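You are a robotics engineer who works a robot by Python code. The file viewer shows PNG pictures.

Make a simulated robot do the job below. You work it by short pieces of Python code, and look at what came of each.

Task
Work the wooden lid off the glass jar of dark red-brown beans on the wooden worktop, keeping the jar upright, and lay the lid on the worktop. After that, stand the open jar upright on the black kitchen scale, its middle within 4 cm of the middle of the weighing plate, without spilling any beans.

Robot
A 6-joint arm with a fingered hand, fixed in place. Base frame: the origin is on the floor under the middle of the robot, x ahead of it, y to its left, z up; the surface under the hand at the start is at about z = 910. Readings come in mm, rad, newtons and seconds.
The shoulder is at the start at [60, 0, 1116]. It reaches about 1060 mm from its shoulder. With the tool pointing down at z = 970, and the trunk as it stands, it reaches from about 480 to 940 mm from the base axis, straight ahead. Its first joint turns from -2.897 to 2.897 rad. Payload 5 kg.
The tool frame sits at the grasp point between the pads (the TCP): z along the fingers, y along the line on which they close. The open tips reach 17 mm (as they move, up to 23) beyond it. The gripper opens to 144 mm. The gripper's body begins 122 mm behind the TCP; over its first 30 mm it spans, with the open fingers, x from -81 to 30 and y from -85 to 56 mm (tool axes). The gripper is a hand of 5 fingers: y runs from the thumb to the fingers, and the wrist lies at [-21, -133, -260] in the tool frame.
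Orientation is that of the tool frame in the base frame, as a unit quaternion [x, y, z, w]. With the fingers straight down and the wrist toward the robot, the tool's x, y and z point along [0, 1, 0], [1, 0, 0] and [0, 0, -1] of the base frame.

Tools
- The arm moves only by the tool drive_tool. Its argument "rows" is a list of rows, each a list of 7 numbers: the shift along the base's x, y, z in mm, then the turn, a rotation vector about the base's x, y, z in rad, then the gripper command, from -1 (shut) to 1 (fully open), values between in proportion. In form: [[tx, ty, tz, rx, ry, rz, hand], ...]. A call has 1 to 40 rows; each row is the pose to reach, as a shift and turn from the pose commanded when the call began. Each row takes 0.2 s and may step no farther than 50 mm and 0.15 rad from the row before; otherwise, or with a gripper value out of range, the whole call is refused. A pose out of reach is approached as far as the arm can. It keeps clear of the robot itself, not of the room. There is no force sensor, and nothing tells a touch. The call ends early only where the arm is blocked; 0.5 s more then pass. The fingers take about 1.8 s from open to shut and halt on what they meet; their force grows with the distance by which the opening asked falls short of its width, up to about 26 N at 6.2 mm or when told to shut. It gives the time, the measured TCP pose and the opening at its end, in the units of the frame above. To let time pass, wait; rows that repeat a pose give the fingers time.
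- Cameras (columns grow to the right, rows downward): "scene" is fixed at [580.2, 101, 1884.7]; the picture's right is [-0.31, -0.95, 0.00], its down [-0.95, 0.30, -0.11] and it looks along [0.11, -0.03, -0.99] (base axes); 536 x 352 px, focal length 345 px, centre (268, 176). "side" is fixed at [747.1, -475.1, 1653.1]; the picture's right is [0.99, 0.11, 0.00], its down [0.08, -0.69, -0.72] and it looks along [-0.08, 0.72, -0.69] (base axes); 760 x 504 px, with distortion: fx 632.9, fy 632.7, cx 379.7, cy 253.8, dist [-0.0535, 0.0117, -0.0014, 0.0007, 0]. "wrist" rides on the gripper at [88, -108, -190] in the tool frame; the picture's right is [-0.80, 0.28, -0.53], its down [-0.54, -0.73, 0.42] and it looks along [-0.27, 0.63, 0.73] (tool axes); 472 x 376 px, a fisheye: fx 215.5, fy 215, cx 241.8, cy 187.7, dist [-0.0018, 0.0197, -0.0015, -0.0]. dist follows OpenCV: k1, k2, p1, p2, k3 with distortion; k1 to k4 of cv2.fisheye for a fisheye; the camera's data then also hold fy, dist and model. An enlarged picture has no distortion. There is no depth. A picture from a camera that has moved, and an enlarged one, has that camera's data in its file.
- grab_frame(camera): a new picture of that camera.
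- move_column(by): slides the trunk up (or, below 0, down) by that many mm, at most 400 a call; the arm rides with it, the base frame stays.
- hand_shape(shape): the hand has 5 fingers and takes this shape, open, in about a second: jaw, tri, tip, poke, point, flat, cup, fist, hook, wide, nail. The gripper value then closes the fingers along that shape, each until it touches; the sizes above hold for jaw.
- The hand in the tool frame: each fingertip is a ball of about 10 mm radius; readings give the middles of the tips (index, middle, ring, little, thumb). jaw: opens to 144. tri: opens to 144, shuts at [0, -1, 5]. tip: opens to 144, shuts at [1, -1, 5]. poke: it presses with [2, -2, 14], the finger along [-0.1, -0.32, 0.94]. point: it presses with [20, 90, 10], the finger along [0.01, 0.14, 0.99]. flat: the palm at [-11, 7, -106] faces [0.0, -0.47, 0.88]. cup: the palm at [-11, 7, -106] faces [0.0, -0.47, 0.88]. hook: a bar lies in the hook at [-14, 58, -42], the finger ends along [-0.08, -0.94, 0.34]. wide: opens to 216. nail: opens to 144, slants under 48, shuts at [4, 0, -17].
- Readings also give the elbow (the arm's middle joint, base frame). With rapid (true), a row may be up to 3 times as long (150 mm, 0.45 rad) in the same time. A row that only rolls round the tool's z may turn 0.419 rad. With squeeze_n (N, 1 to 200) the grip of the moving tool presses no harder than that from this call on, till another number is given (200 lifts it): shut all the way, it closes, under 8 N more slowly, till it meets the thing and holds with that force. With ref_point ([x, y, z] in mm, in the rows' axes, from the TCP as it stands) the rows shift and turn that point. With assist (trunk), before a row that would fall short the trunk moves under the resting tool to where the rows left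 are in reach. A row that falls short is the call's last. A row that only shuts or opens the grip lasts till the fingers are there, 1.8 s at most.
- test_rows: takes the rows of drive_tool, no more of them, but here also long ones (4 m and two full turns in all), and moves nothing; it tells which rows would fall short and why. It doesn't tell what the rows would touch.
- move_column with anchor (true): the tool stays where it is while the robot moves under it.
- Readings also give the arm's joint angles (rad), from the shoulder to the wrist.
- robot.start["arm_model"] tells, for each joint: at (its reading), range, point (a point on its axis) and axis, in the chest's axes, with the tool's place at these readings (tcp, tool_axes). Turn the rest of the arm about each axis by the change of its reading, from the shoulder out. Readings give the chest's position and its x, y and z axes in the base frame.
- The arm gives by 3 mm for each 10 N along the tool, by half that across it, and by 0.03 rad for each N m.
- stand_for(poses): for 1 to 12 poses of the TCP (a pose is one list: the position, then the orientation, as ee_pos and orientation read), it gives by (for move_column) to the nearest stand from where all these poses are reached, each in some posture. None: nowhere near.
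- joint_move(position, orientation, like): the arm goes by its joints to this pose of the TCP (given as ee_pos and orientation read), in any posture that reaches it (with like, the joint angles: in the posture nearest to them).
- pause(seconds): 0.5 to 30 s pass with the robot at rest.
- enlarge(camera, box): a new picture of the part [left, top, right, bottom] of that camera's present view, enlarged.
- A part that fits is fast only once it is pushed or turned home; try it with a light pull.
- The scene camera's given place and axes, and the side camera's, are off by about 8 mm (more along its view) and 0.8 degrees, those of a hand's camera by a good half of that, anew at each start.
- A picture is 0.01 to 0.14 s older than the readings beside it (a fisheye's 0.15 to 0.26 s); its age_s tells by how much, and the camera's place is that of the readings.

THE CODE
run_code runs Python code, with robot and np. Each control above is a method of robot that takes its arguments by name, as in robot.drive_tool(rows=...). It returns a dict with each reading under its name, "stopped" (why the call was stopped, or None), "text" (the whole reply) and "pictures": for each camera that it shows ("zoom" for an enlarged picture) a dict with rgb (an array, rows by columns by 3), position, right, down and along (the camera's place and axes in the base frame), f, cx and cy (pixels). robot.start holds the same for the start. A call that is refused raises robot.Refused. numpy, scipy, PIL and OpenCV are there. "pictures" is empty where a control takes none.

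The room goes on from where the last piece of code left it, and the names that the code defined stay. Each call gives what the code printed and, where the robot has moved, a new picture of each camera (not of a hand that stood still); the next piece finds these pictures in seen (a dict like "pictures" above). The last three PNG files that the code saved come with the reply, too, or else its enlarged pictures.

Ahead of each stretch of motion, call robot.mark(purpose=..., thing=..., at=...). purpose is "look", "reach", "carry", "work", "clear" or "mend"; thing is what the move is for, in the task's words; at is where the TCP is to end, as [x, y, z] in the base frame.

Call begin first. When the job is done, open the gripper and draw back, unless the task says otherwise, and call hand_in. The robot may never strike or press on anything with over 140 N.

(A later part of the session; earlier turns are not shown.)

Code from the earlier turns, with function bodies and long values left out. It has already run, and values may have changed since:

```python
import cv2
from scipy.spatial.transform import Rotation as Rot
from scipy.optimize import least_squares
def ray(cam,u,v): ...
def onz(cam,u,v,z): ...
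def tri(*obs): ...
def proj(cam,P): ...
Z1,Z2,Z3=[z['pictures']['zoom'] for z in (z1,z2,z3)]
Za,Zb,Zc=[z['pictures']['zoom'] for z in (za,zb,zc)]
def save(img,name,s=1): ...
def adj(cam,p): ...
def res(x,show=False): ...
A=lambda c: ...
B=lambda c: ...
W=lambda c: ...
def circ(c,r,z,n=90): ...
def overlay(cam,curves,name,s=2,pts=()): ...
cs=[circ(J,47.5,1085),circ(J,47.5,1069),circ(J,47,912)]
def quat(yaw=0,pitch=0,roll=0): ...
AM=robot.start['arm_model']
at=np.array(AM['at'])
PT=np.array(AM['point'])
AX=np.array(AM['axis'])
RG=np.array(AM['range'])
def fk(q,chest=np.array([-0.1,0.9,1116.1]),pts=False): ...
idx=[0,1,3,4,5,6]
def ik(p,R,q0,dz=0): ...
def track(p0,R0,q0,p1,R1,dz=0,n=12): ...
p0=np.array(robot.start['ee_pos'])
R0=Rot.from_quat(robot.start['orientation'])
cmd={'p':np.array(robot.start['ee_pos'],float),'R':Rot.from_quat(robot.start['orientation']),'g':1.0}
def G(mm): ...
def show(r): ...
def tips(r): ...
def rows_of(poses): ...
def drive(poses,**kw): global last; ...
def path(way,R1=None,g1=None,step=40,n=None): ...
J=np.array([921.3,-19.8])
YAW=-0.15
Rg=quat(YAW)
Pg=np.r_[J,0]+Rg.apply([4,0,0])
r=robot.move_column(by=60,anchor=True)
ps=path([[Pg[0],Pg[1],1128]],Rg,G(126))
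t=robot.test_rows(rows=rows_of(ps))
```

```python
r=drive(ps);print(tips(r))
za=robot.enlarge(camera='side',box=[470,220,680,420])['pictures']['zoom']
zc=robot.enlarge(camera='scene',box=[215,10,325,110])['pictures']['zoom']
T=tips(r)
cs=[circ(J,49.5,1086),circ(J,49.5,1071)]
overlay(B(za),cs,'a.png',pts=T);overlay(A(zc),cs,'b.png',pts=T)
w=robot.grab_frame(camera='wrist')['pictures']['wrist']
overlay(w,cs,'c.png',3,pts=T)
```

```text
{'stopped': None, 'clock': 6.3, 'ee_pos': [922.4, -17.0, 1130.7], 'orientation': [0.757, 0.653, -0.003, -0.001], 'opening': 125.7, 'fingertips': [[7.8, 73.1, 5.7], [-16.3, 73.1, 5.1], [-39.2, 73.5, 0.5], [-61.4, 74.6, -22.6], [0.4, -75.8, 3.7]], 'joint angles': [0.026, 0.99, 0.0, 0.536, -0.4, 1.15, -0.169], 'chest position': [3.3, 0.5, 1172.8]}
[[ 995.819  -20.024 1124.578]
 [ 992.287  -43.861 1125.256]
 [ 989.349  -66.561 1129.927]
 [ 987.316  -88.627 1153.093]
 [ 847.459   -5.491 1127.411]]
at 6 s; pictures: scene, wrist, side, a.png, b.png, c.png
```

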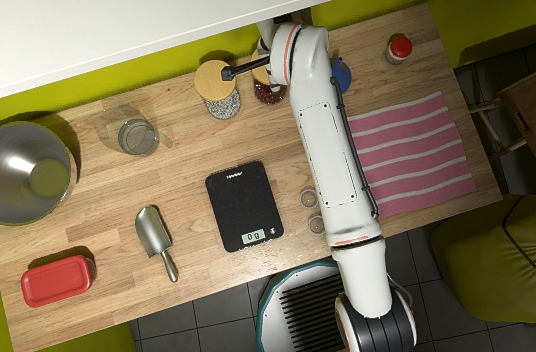

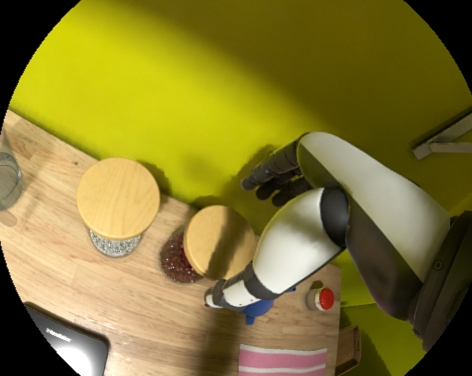

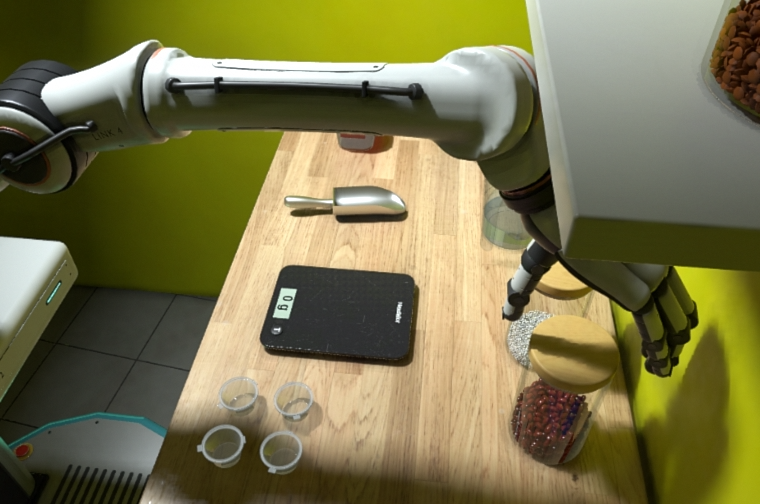

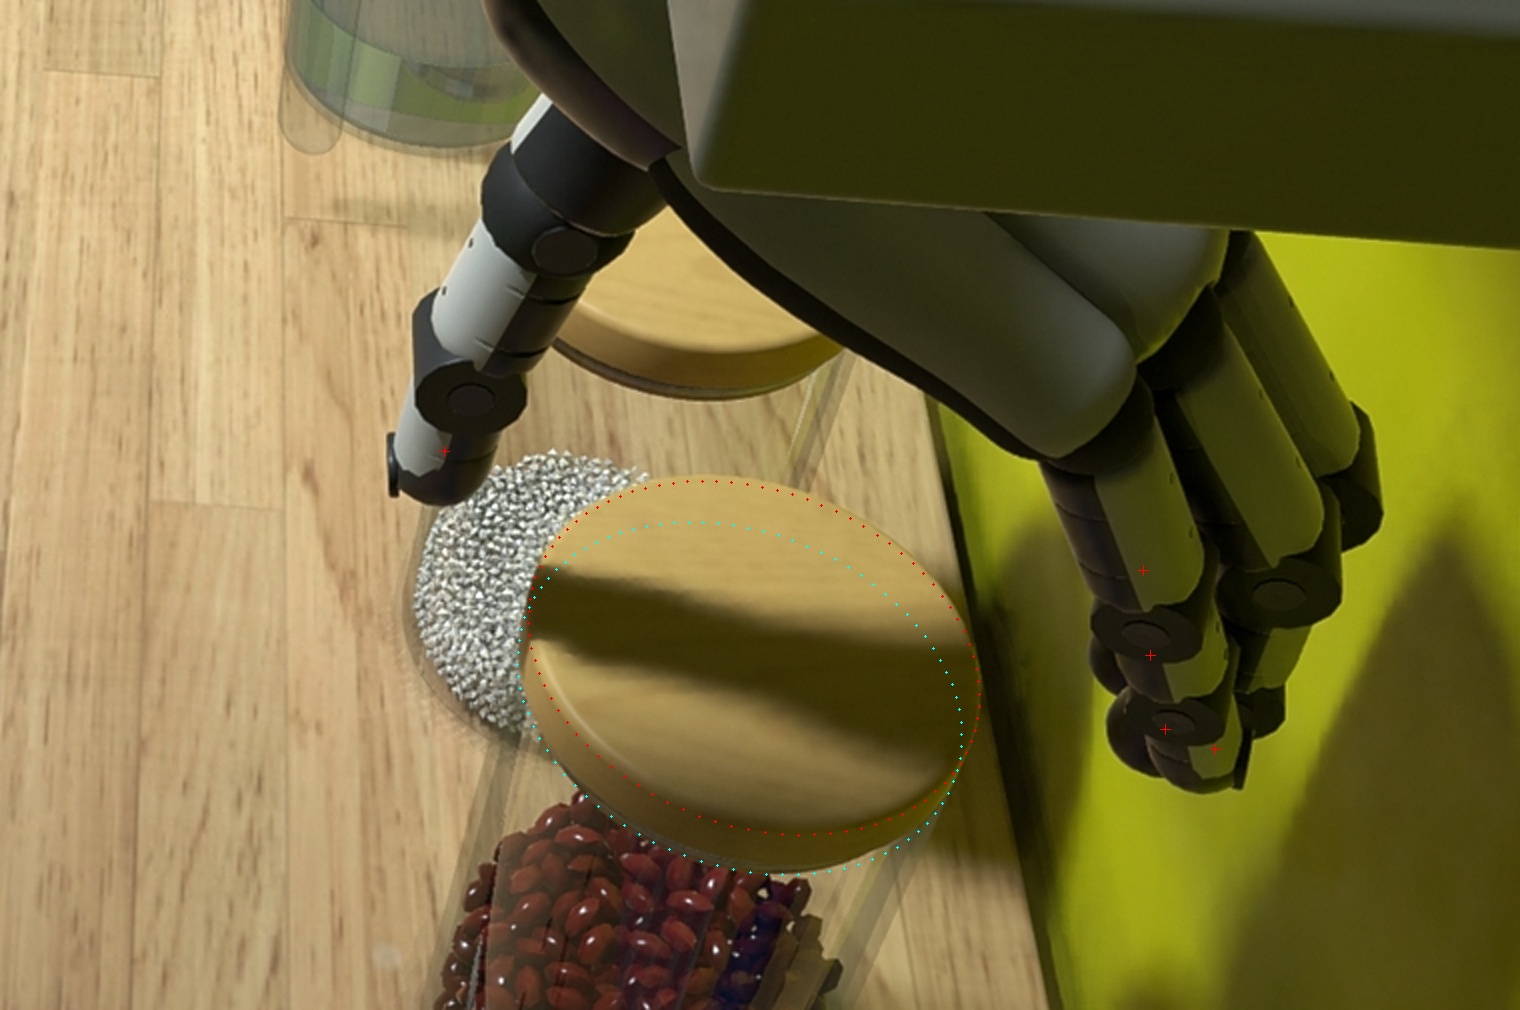

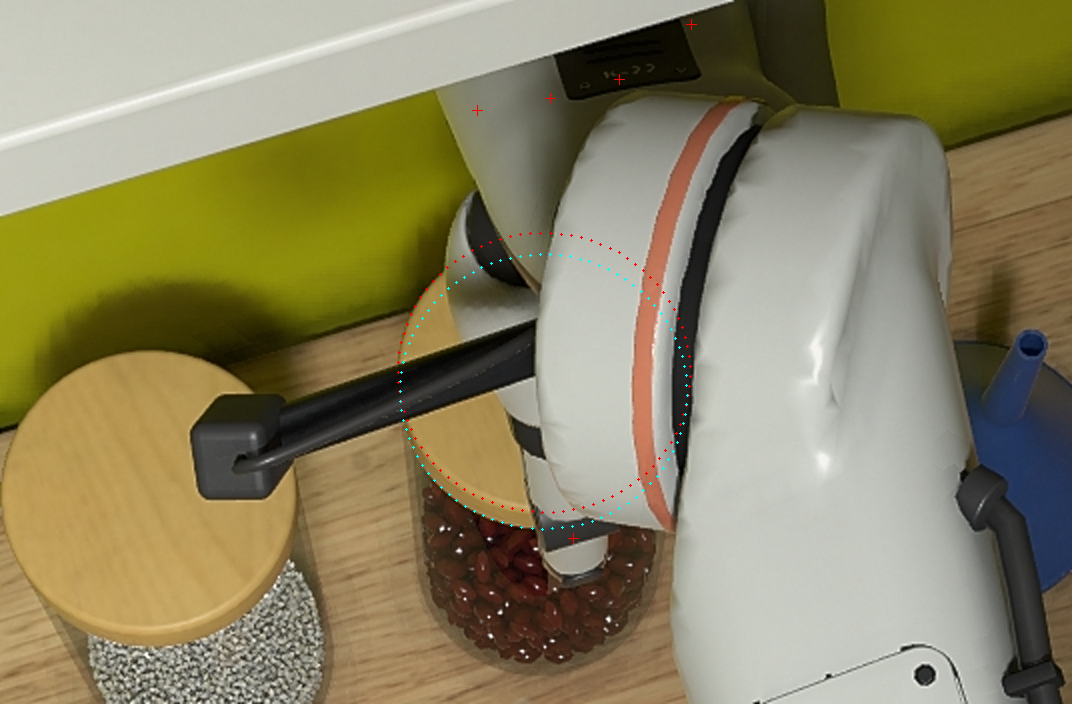

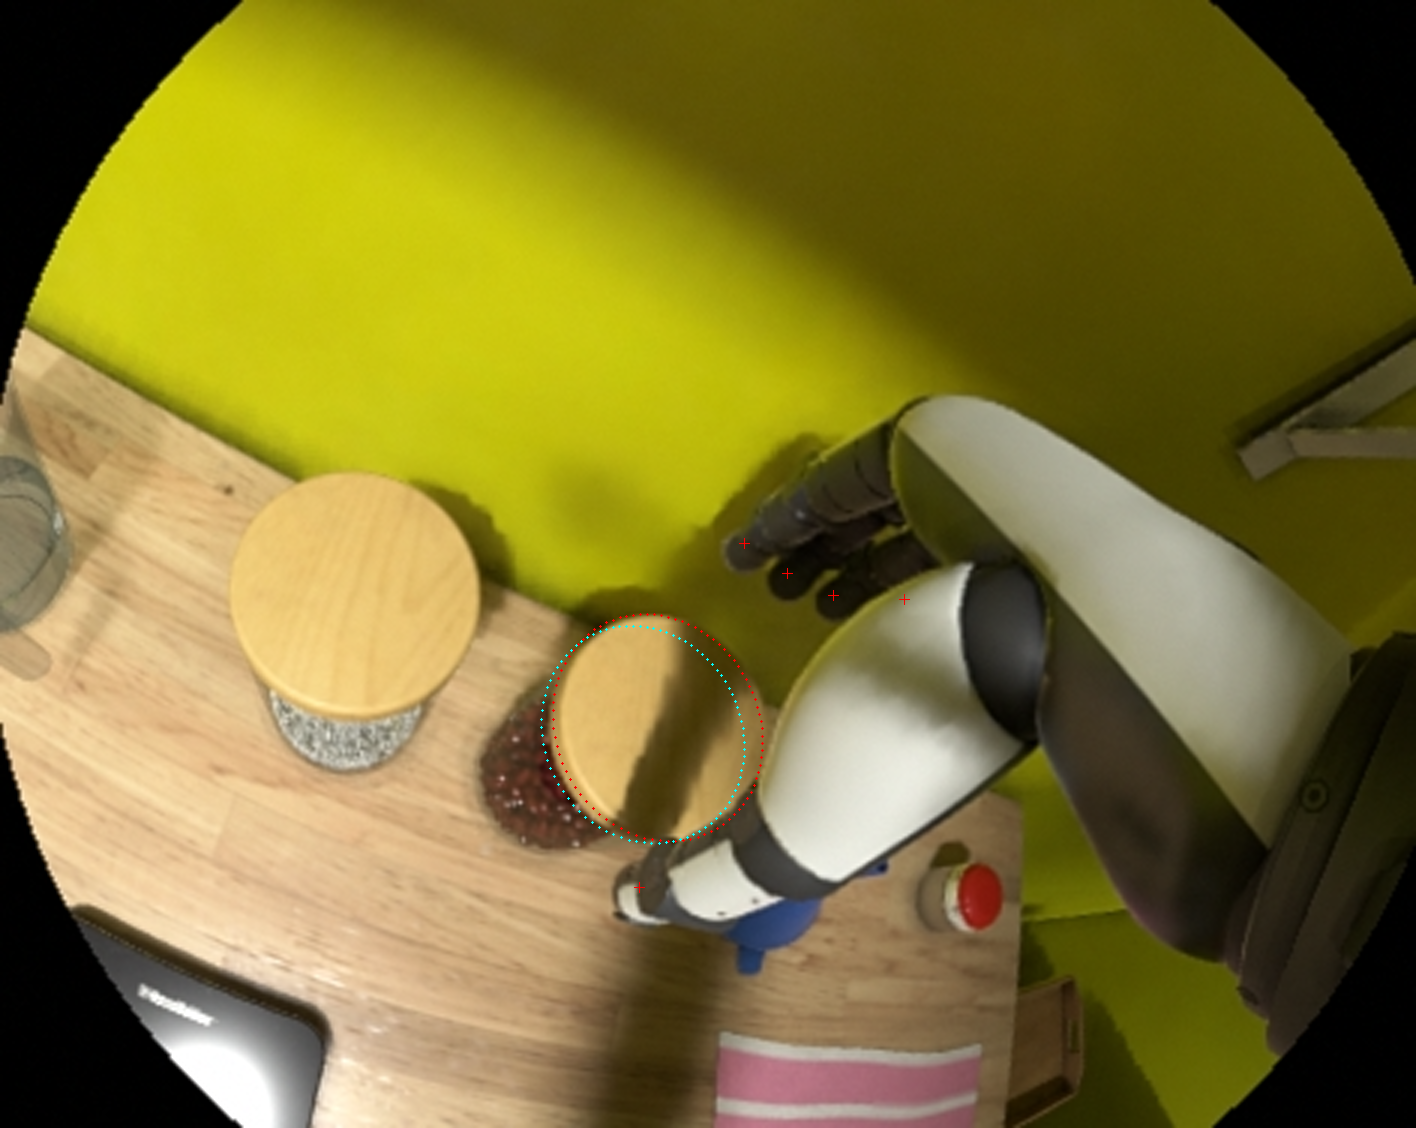

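```python
ps=path([cmd['p']+[0,0,-46]],n=4)
ps+=[(ps[-1][0],ps[-1][1],ps[-1][2]),(ps[-1][0],ps[-1][1],-1)]
r=drive(ps);print(tips(r))
def look(boxs=[470,300,680,480]):
    global za,zw
    za=robot.enlarge(camera='side',box=boxs)['pictures']['zoom']
    zw=robot.enlarge(camera='wrist',box=[130,170,300,310])['pictures']['zoom']
    cs=[circ(J,49.5,1086),circ(J,49.5,1071),circ(J,49.5,912)]
    overlay(B(za),cs,'a.png',pts=tips(last));overlay(zw,cs,'b.png',pts=tips(last))
look()
```

```text
{'stopped': None, 'clock': 9.2, 'ee_pos': [920.4, -16.4, 1083.1], 'orientation': [0.757, 0.653, -0.003, -0.003], 'opening': 91.8, 'fingertips': [[8.1, 57.9, 6.0], [-15.5, 57.6, 5.4], [-39.4, 54.0, 0.5], [-60.7, 56.6, -16.9], [-0.1, -54.8, 4.7]], 'joint angles': [0.026, 0.965, 0.0, 0.691, -0.36, 0.993, -0.105], 'chest position': [3.2, 0.5, 1172.8]}
[[ 978.809  -16.879 1076.605]
 [ 975.055  -40.18  1077.222]
 [ 968.029  -63.296 1082.168]
 [ 967.623  -84.758 1099.558]
 [ 866.141   -8.456 1078.864]]
at 9 s; pictures: scene, wrist, side, a.png, b.png
```

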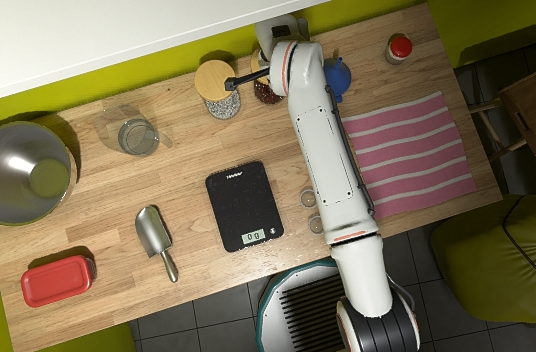

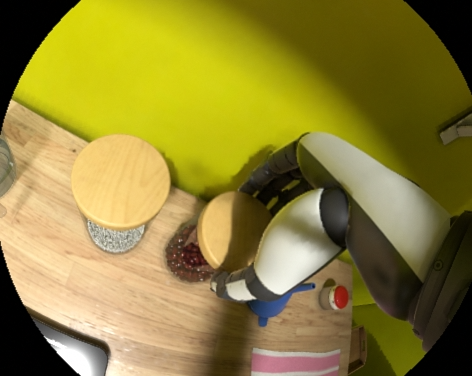

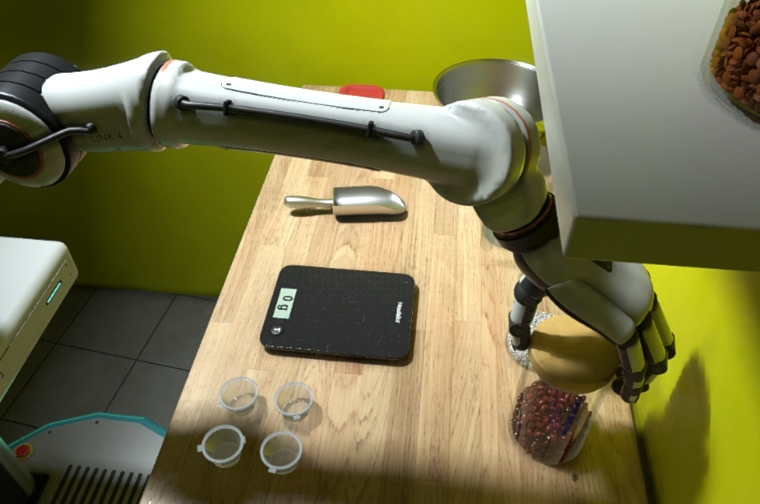

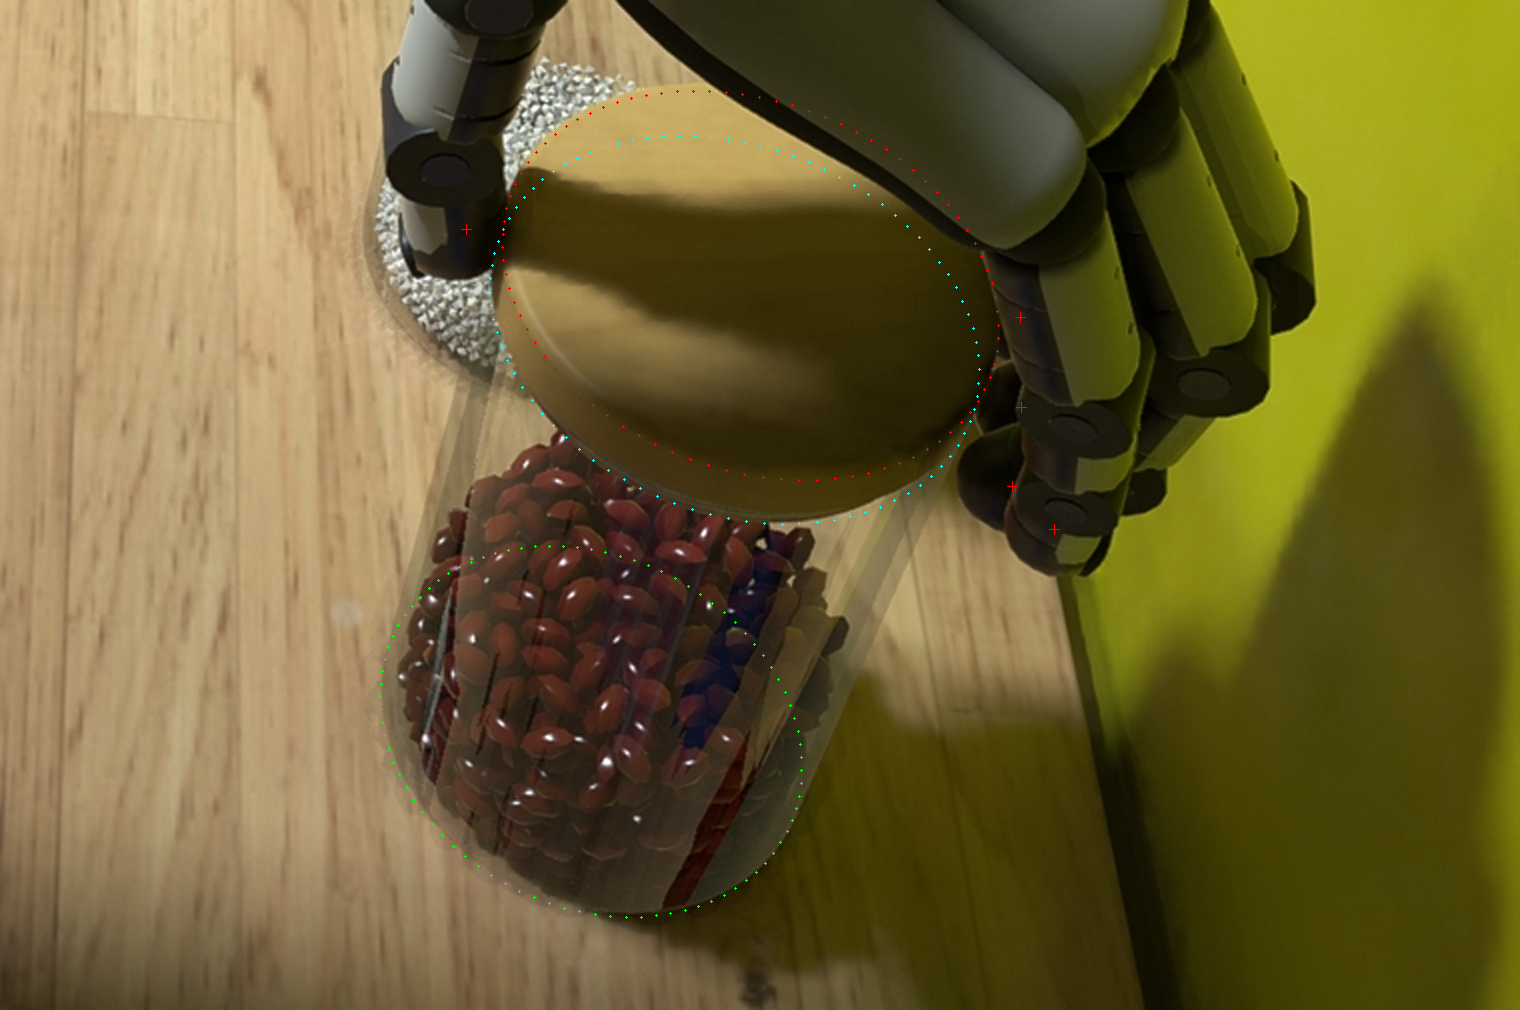

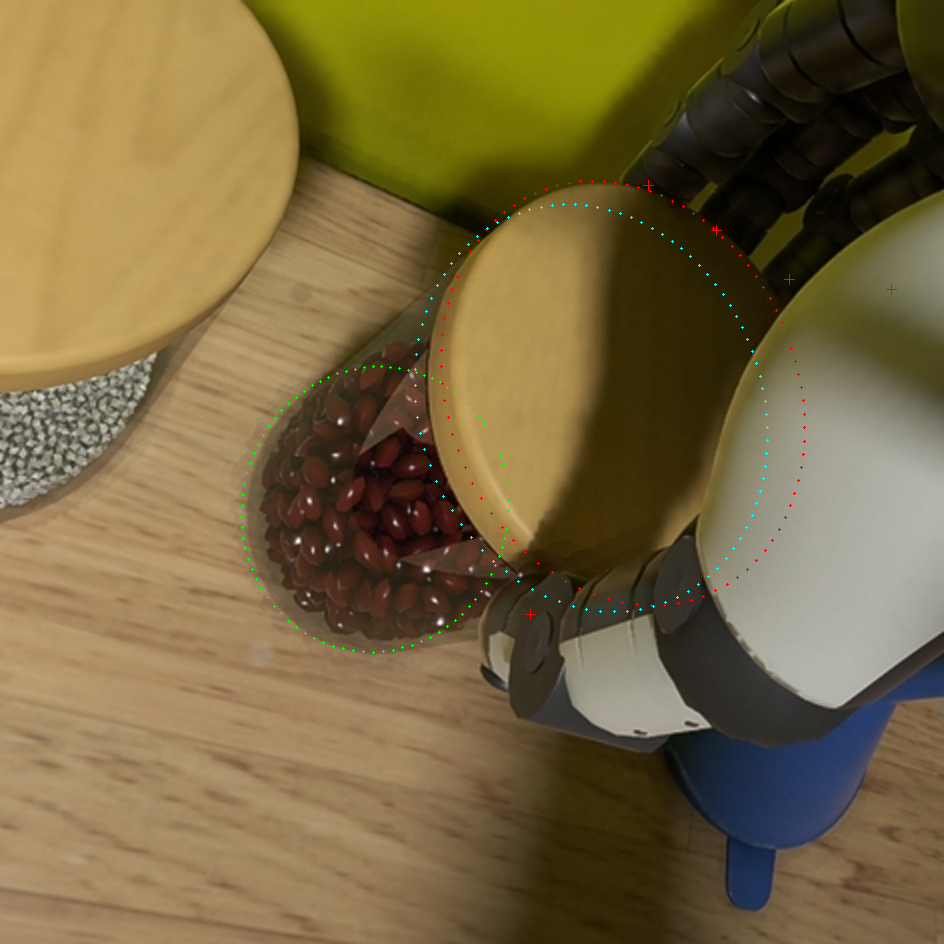

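```python
robot.mark(purpose='work',thing='wooden lid of the bean jar',at=[920.4,-16.4,1097.])
za0,zw0=za,zw
Pl=cmd['p'].copy();Rl=cmd['R']
def rock(P,R,dz,ang,axis=(1,0,0)):
    dR=Rot.from_rotvec(R.apply(np.array(axis,float))*ang)
    c=P+R.apply([-3,0,7])
    return (c+dR.apply(P-c)+[0,0,dz],dR*R,-1)
seq=[(1,.02),(2,.035),(3,0),(4,-.035),(6,0),(8,.03),(10,0),(12,-.02),(14,0)]
r=drive([rock(Pl,Rl,dz,a) for dz,a in seq]);look()
```

```text
{'stopped': None, 'clock': 11.3, 'ee_pos': [920.5, -15.6, 1098.8], 'orientation': [0.757, 0.653, 0.002, -0.001], 'opening': 89.1, 'fingertips': [[8.1, 57.9, 6.0], [-15.5, 57.6, 5.4], [-38.9, 53.2, -0.3], [-59.7, 55.2, -16.7], [0.4, -54.3, 4.0]], 'joint angles': [0.026, 0.951, 0.0, 0.684, -0.358, 1.005, -0.11], 'chest position': [3.5, 0.5, 1172.8]}
at 11 s; pictures: scene, wrist, side, a.png, b.png
```

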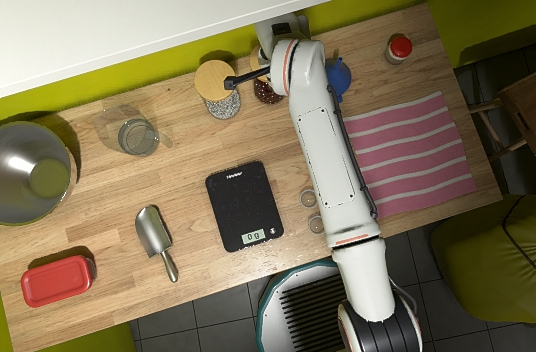

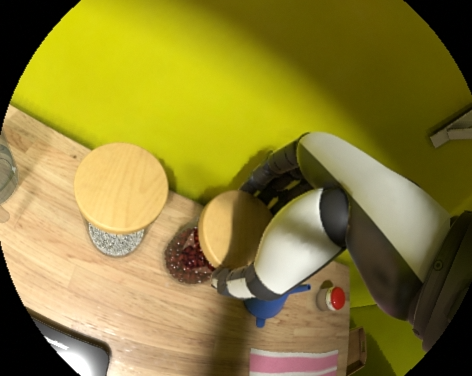

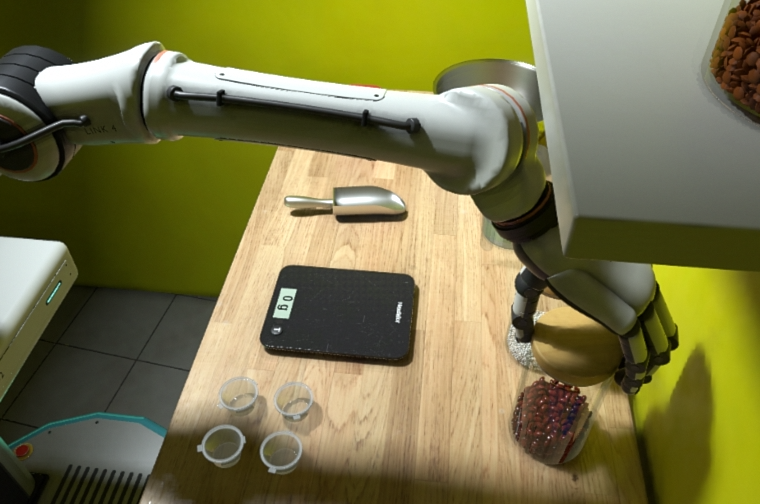

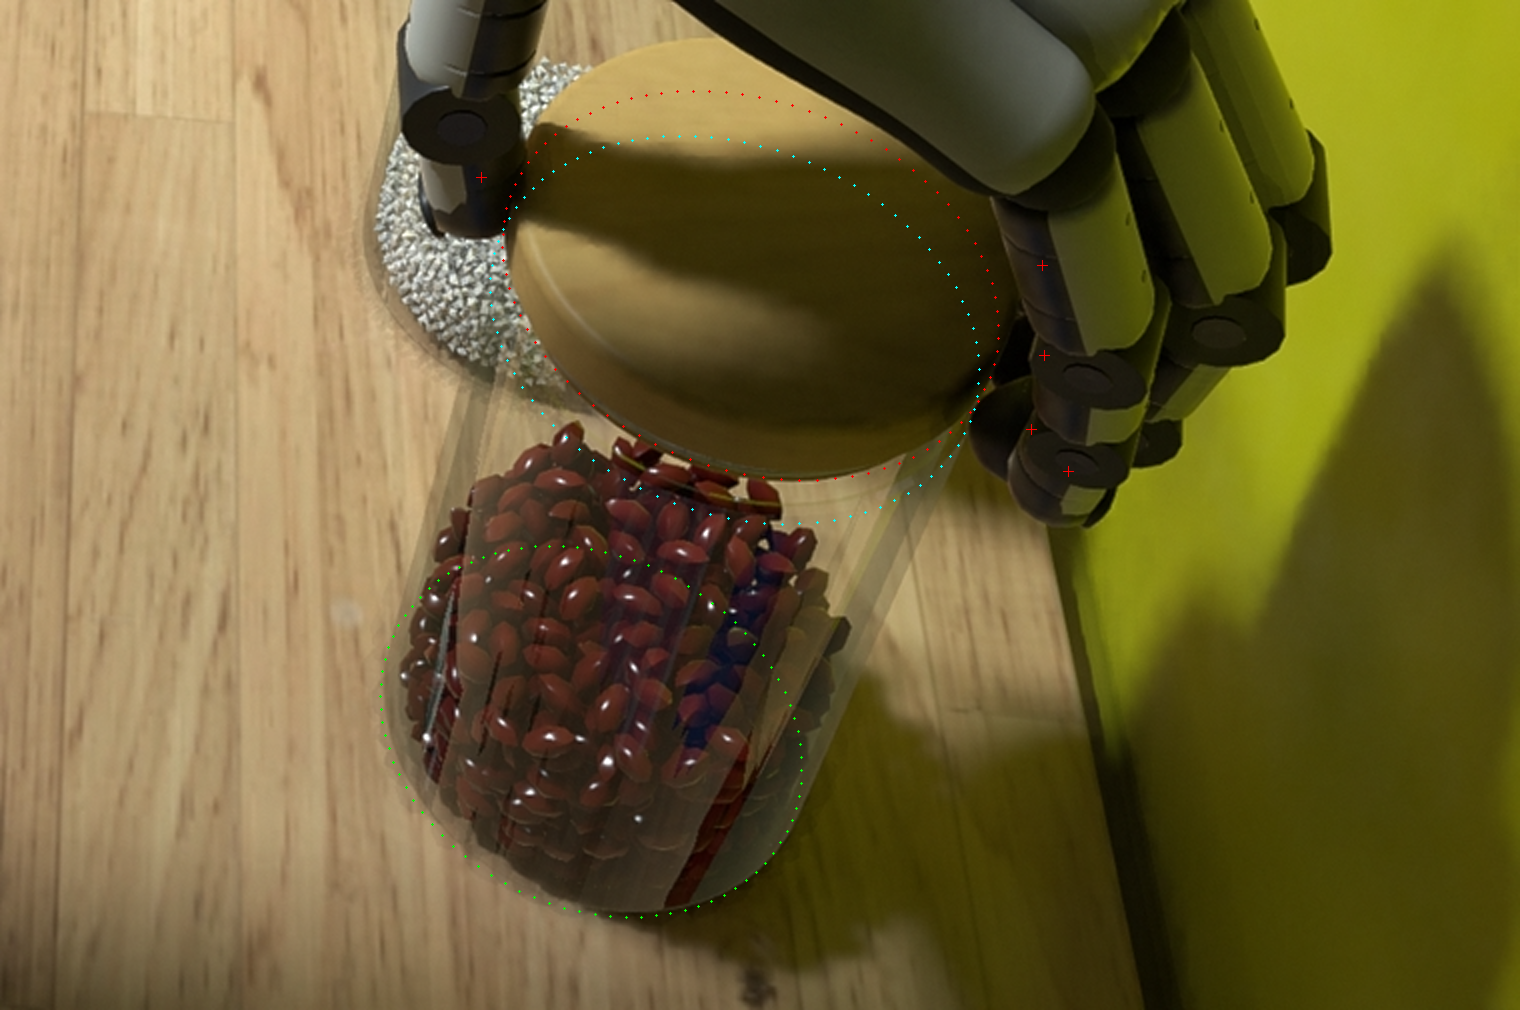

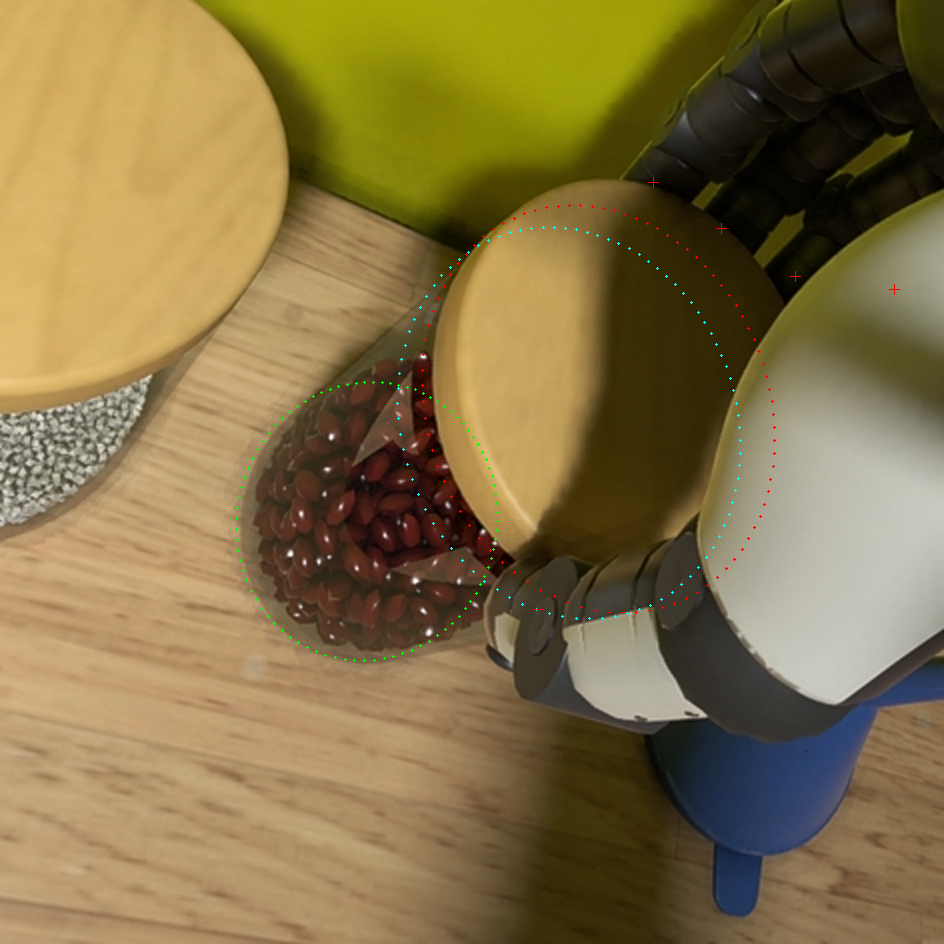

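```python
robot.mark(purpose='carry',thing='wooden lid',at=[750.,-35.,930.])
p=cmd['p'].copy()
ps=path([p+[0,0,16],p+[-30,-3,28],[800,-30,1112],[757,-35,1040],[750,-35,948]],step=35)
print(np.array([q[0] for q in ps]))
t=robot.test_rows(rows=rows_of(ps));print(t['text'])
if 'every row is in reach' in t['text']:
    r=drive(ps);print(tips(r))
    za=robot.enlarge(camera='side',box=[340,340,520,480])['pictures']['zoom']
    zw=robot.enlarge(camera='wrist',box=[150,170,300,310])['pictures']['zoom']
    c=np.array(r['ee_pos'])+Rot.from_quat(r['orientation']).apply([-3.5,1,0])
    cs=[circ(c,49.5,c[2]+3),circ(c,49.5,c[2]-12),circ(c,46,c[2]-20)]
    overlay(B(za),cs,'a.png',pts=tips(last));overlay(zw,cs,'b.png',pts=tips(last))
```

```text
[[ 921.898  -15.845 1101.534]
 [ 921.754  -15.859 1112.919]
 [ 904.331  -17.567 1122.235]
 [ 877.281  -20.488 1123.647]
 [ 845.265  -24.372 1120.962]
 [ 812.904  -28.428 1115.547]
 [ 788.392  -31.406 1104.27 ]
 [ 768.008  -33.918 1073.939]
 [ 757.064  -35.    1040.431]
 [ 753.516  -35.    1012.383]
 [ 751.323  -35.     987.11 ]
 [ 750.304  -35.     966.622]
 [ 750.022  -35.     952.947]
 [ 750.     -35.     948.   ]]
every row is in reach
fingertips at the last pose, as now bent (base frame): [[808.0, -36.0, 943.0], [804.0, -60.0, 944.0], [796.0, -82.0, 949.0], [795.0, -103.0, 966.0], [696.0, -27.0, 945.0]]
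{'stopped': None, 'clock': 14.6, 'ee_pos': [749.9, -33.7, 949.5], 'orientation': [0.757, 0.654, -0.003, -0.001], 'opening': 89.5, 'fingertips': [[8.8, 58.0, 6.1], [-15.5, 59.1, 6.2], [-38.9, 53.2, -0.3], [-59.7, 55.2, -16.7], [0.4, -54.3, 4.0]], 'joint angles': [0.063, 0.557, 0.0, 1.735, -0.302, 0.248, 0.237], 'chest position': [2.5, 0.5, 1172.6]}
[[ 808.526  -33.431  943.057]
 [ 806.086  -57.634  943.029]
 [ 796.888  -79.913  949.637]
 [ 795.942 -100.743  966.093]
 [ 696.211  -25.428  945.794]]
at 15 s; pictures: scene, wrist, side, a.png, b.png
```

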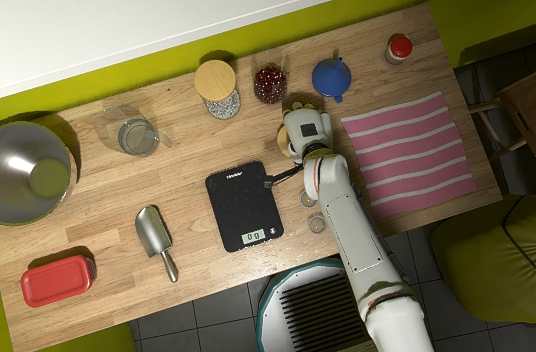

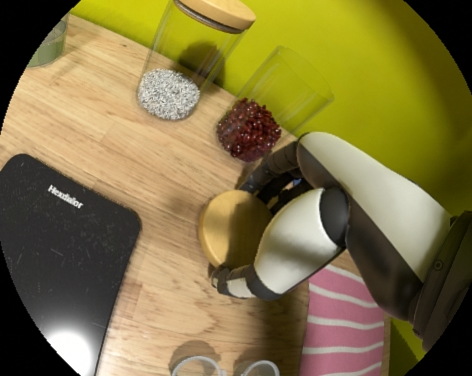

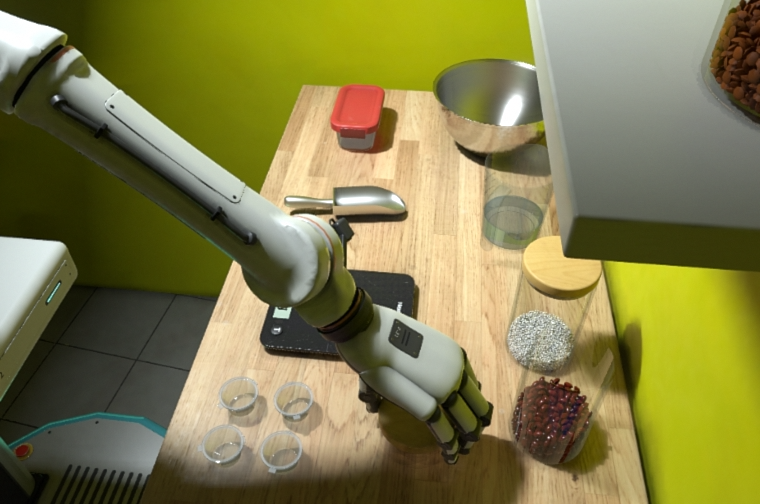

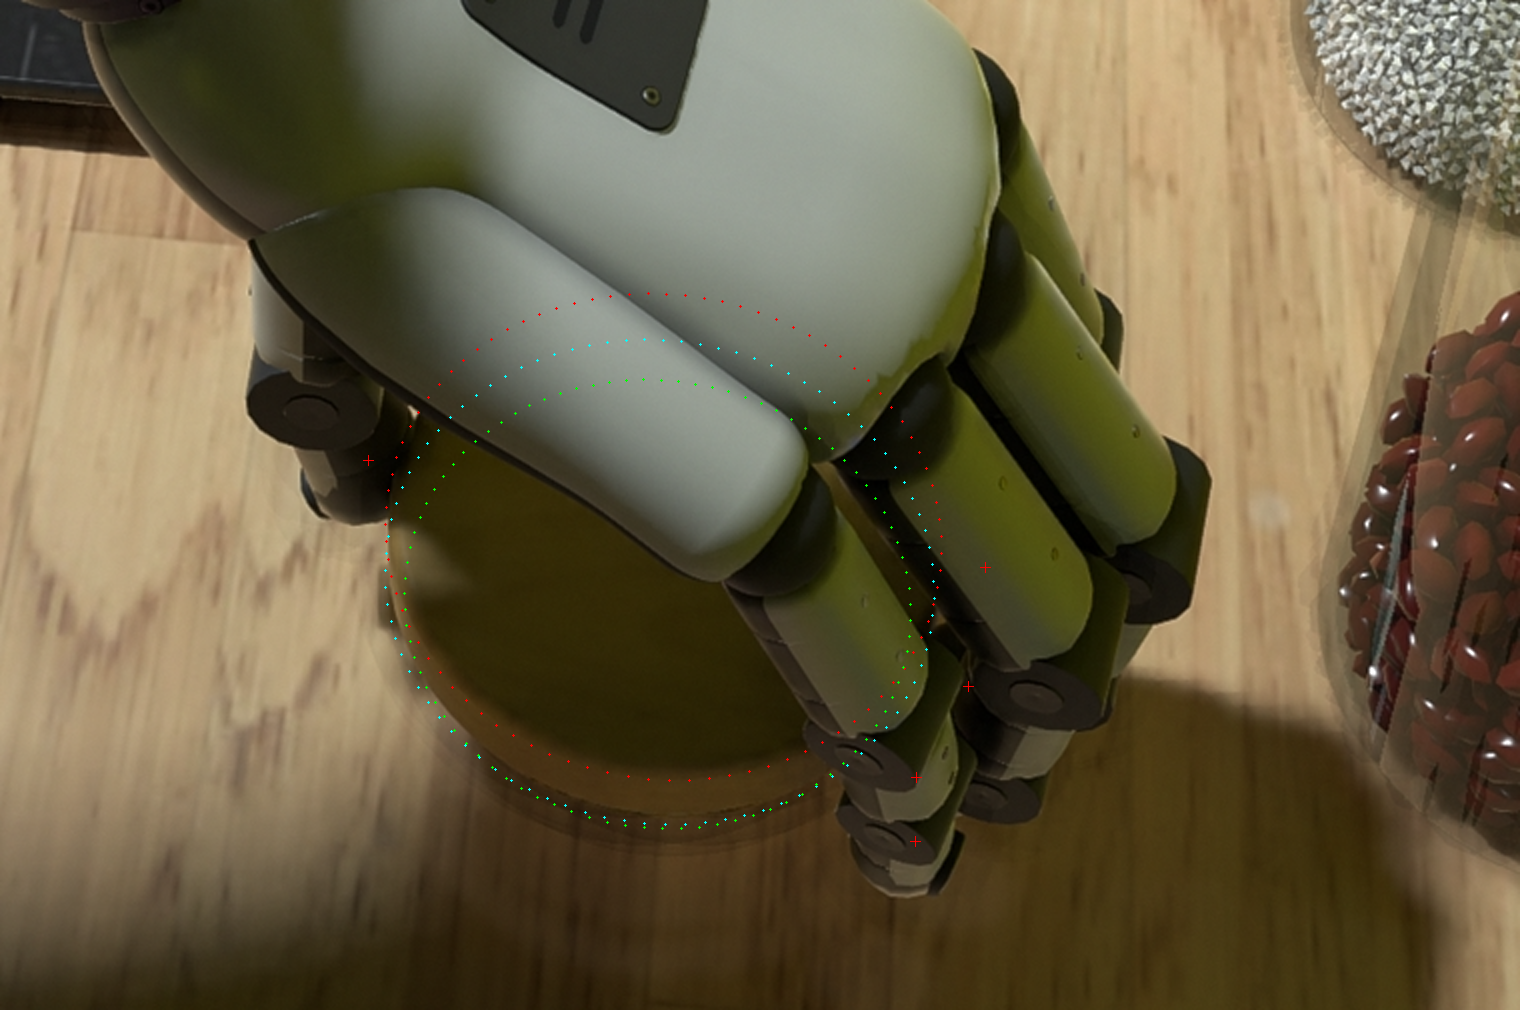

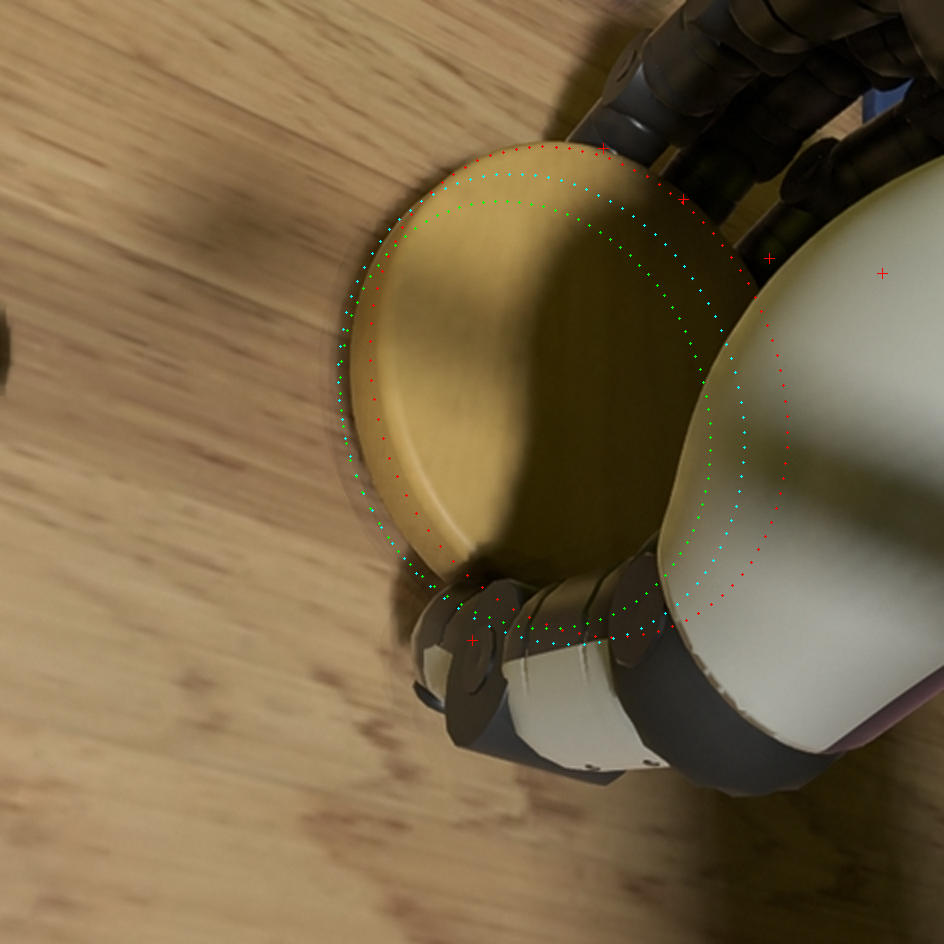

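```python
z1=robot.enlarge(camera='wrist',box=[160,0,270,70])['pictures']['zoom']
z2=robot.enlarge(camera='wrist',box=[200,30,345,175])['pictures']['zoom']
z3=robot.enlarge(camera='side',box=[490,310,650,480])['pictures']['zoom']
J2=np.array([921.9,120.5])
overlay(z1,[circ(J2,49.5,1086),circ(J2,49.5,1071),circ(J2,46,1061)],'a.png')
overlay(z2,[circ(J,49.5,1071),circ(J,49.5,912)],'b.png')
overlay(B(z3),[circ(J,49.5,1071),circ(J,49.5,912)],'c.png')
```

```text
at 15 s; pictures: a.png, b.png, c.png
```

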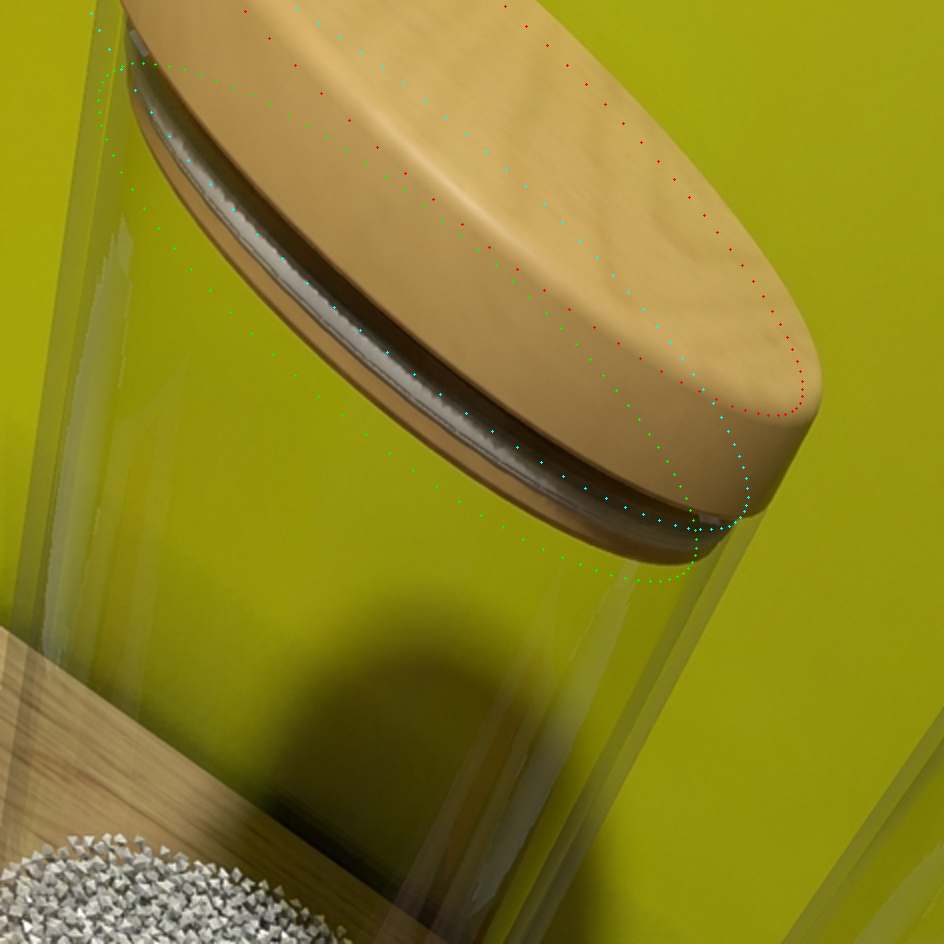

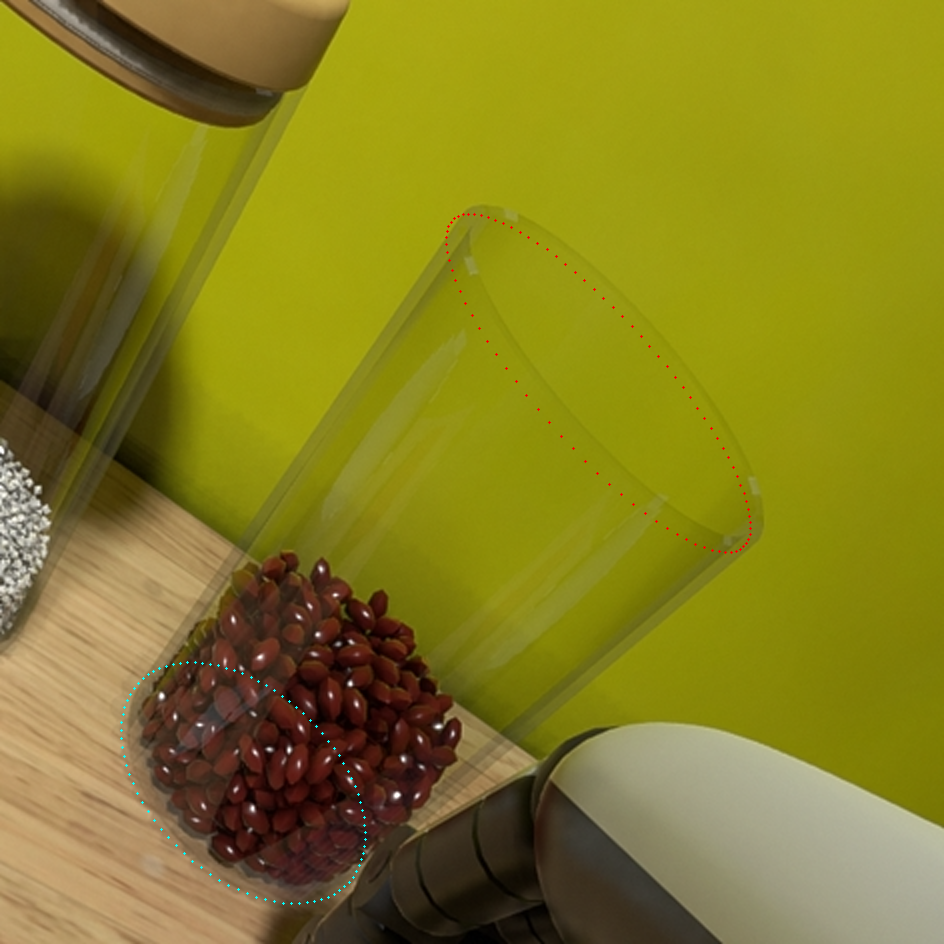

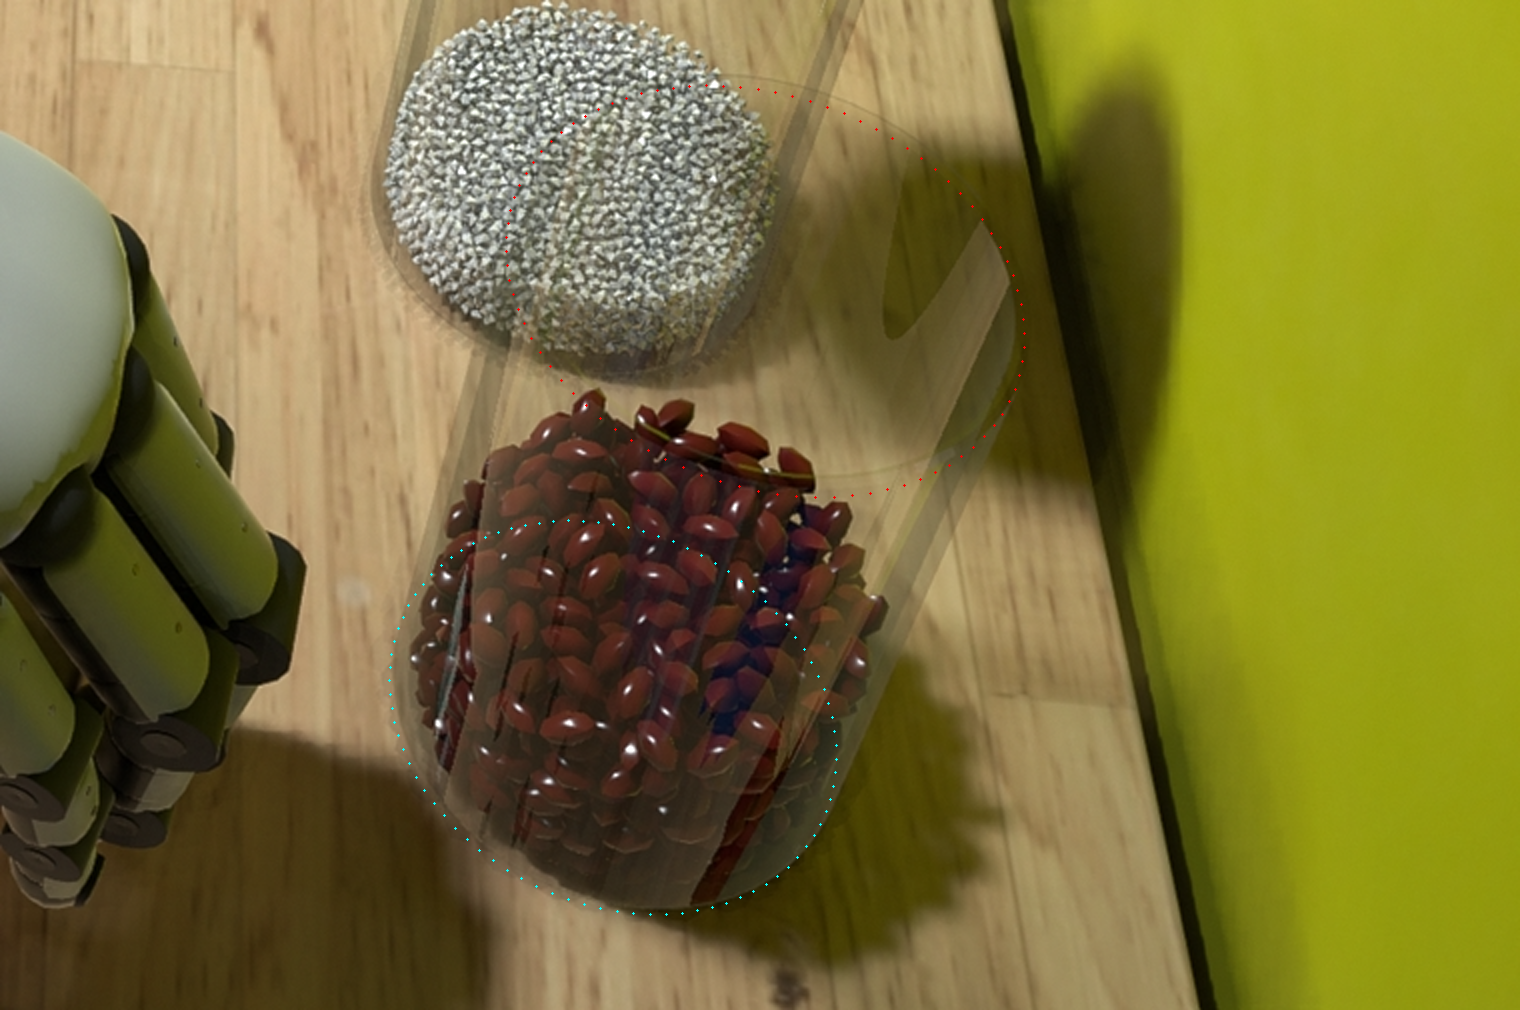

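```python
p=cmd['p'].copy();R=cmd['R']
r=drive([(p+[0,0,dz],R,-1) for dz in(-8,-15,-19,-20.5)])
robot.mark(purpose='clear',thing='wooden lid',at=[750.,-34.,929.])
r=drive([(cmd['p'],R,G(126))]);print(tips(r))
za=robot.enlarge(camera='side',box=[340,350,520,490])['pictures']['zoom']
zw=robot.enlarge(camera='wrist',box=[150,170,300,310])['pictures']['zoom']
c=np.array(r['ee_pos'])+Rot.from_quat(r['orientation']).apply([-3.5,1,0])
cs=[circ(c,49.5,934),circ(c,49.5,920)]
overlay(B(za),cs,'a.png',pts=tips(last));overlay(zw,cs,'b.png',pts=tips(last))
```

```text
{'stopped': None, 'clock': 15.5, 'ee_pos': [748.7, -34.8, 929.0], 'orientation': [0.757, 0.654, -0.003, -0.001], 'opening': 89.5, 'fingertips': [[8.8, 58.0, 6.1], [-15.5, 59.1, 6.2], [-38.9, 53.2, -0.3], [-59.7, 55.2, -16.7], [0.4, -54.3, 4.0]], 'joint angles': [0.065, 0.592, 0.0, 1.738, -0.337, 0.204, 0.295], 'chest position': [2.5, 0.6, 1172.6]}
{'stopped': None, 'clock': 17.1, 'ee_pos': [748.7, -35.2, 929.0], 'orientation': [0.757, 0.654, -0.003, -0.001], 'opening': 127.0, 'fingertips': [[7.9, 72.7, 5.9], [-15.6, 72.7, 6.1], [-39.1, 72.5, 0.0], [-60.1, 72.6, -22.0], [0.4, -74.7, 4.0]], 'joint angles': [0.066, 0.592, 0.0, 1.738, -0.337, 0.204, 0.293], 'chest position': [2.5, 0.5, 1172.6]}
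[[ 821.741  -37.956  922.68 ]
 [ 818.327  -61.207  922.555]
 [ 814.752  -84.414  928.732]
 [ 811.931 -105.153  950.799]
 [ 674.828  -23.965  925.405]]
at 17 s; pictures: scene, wrist, side, a.png, b.png
```

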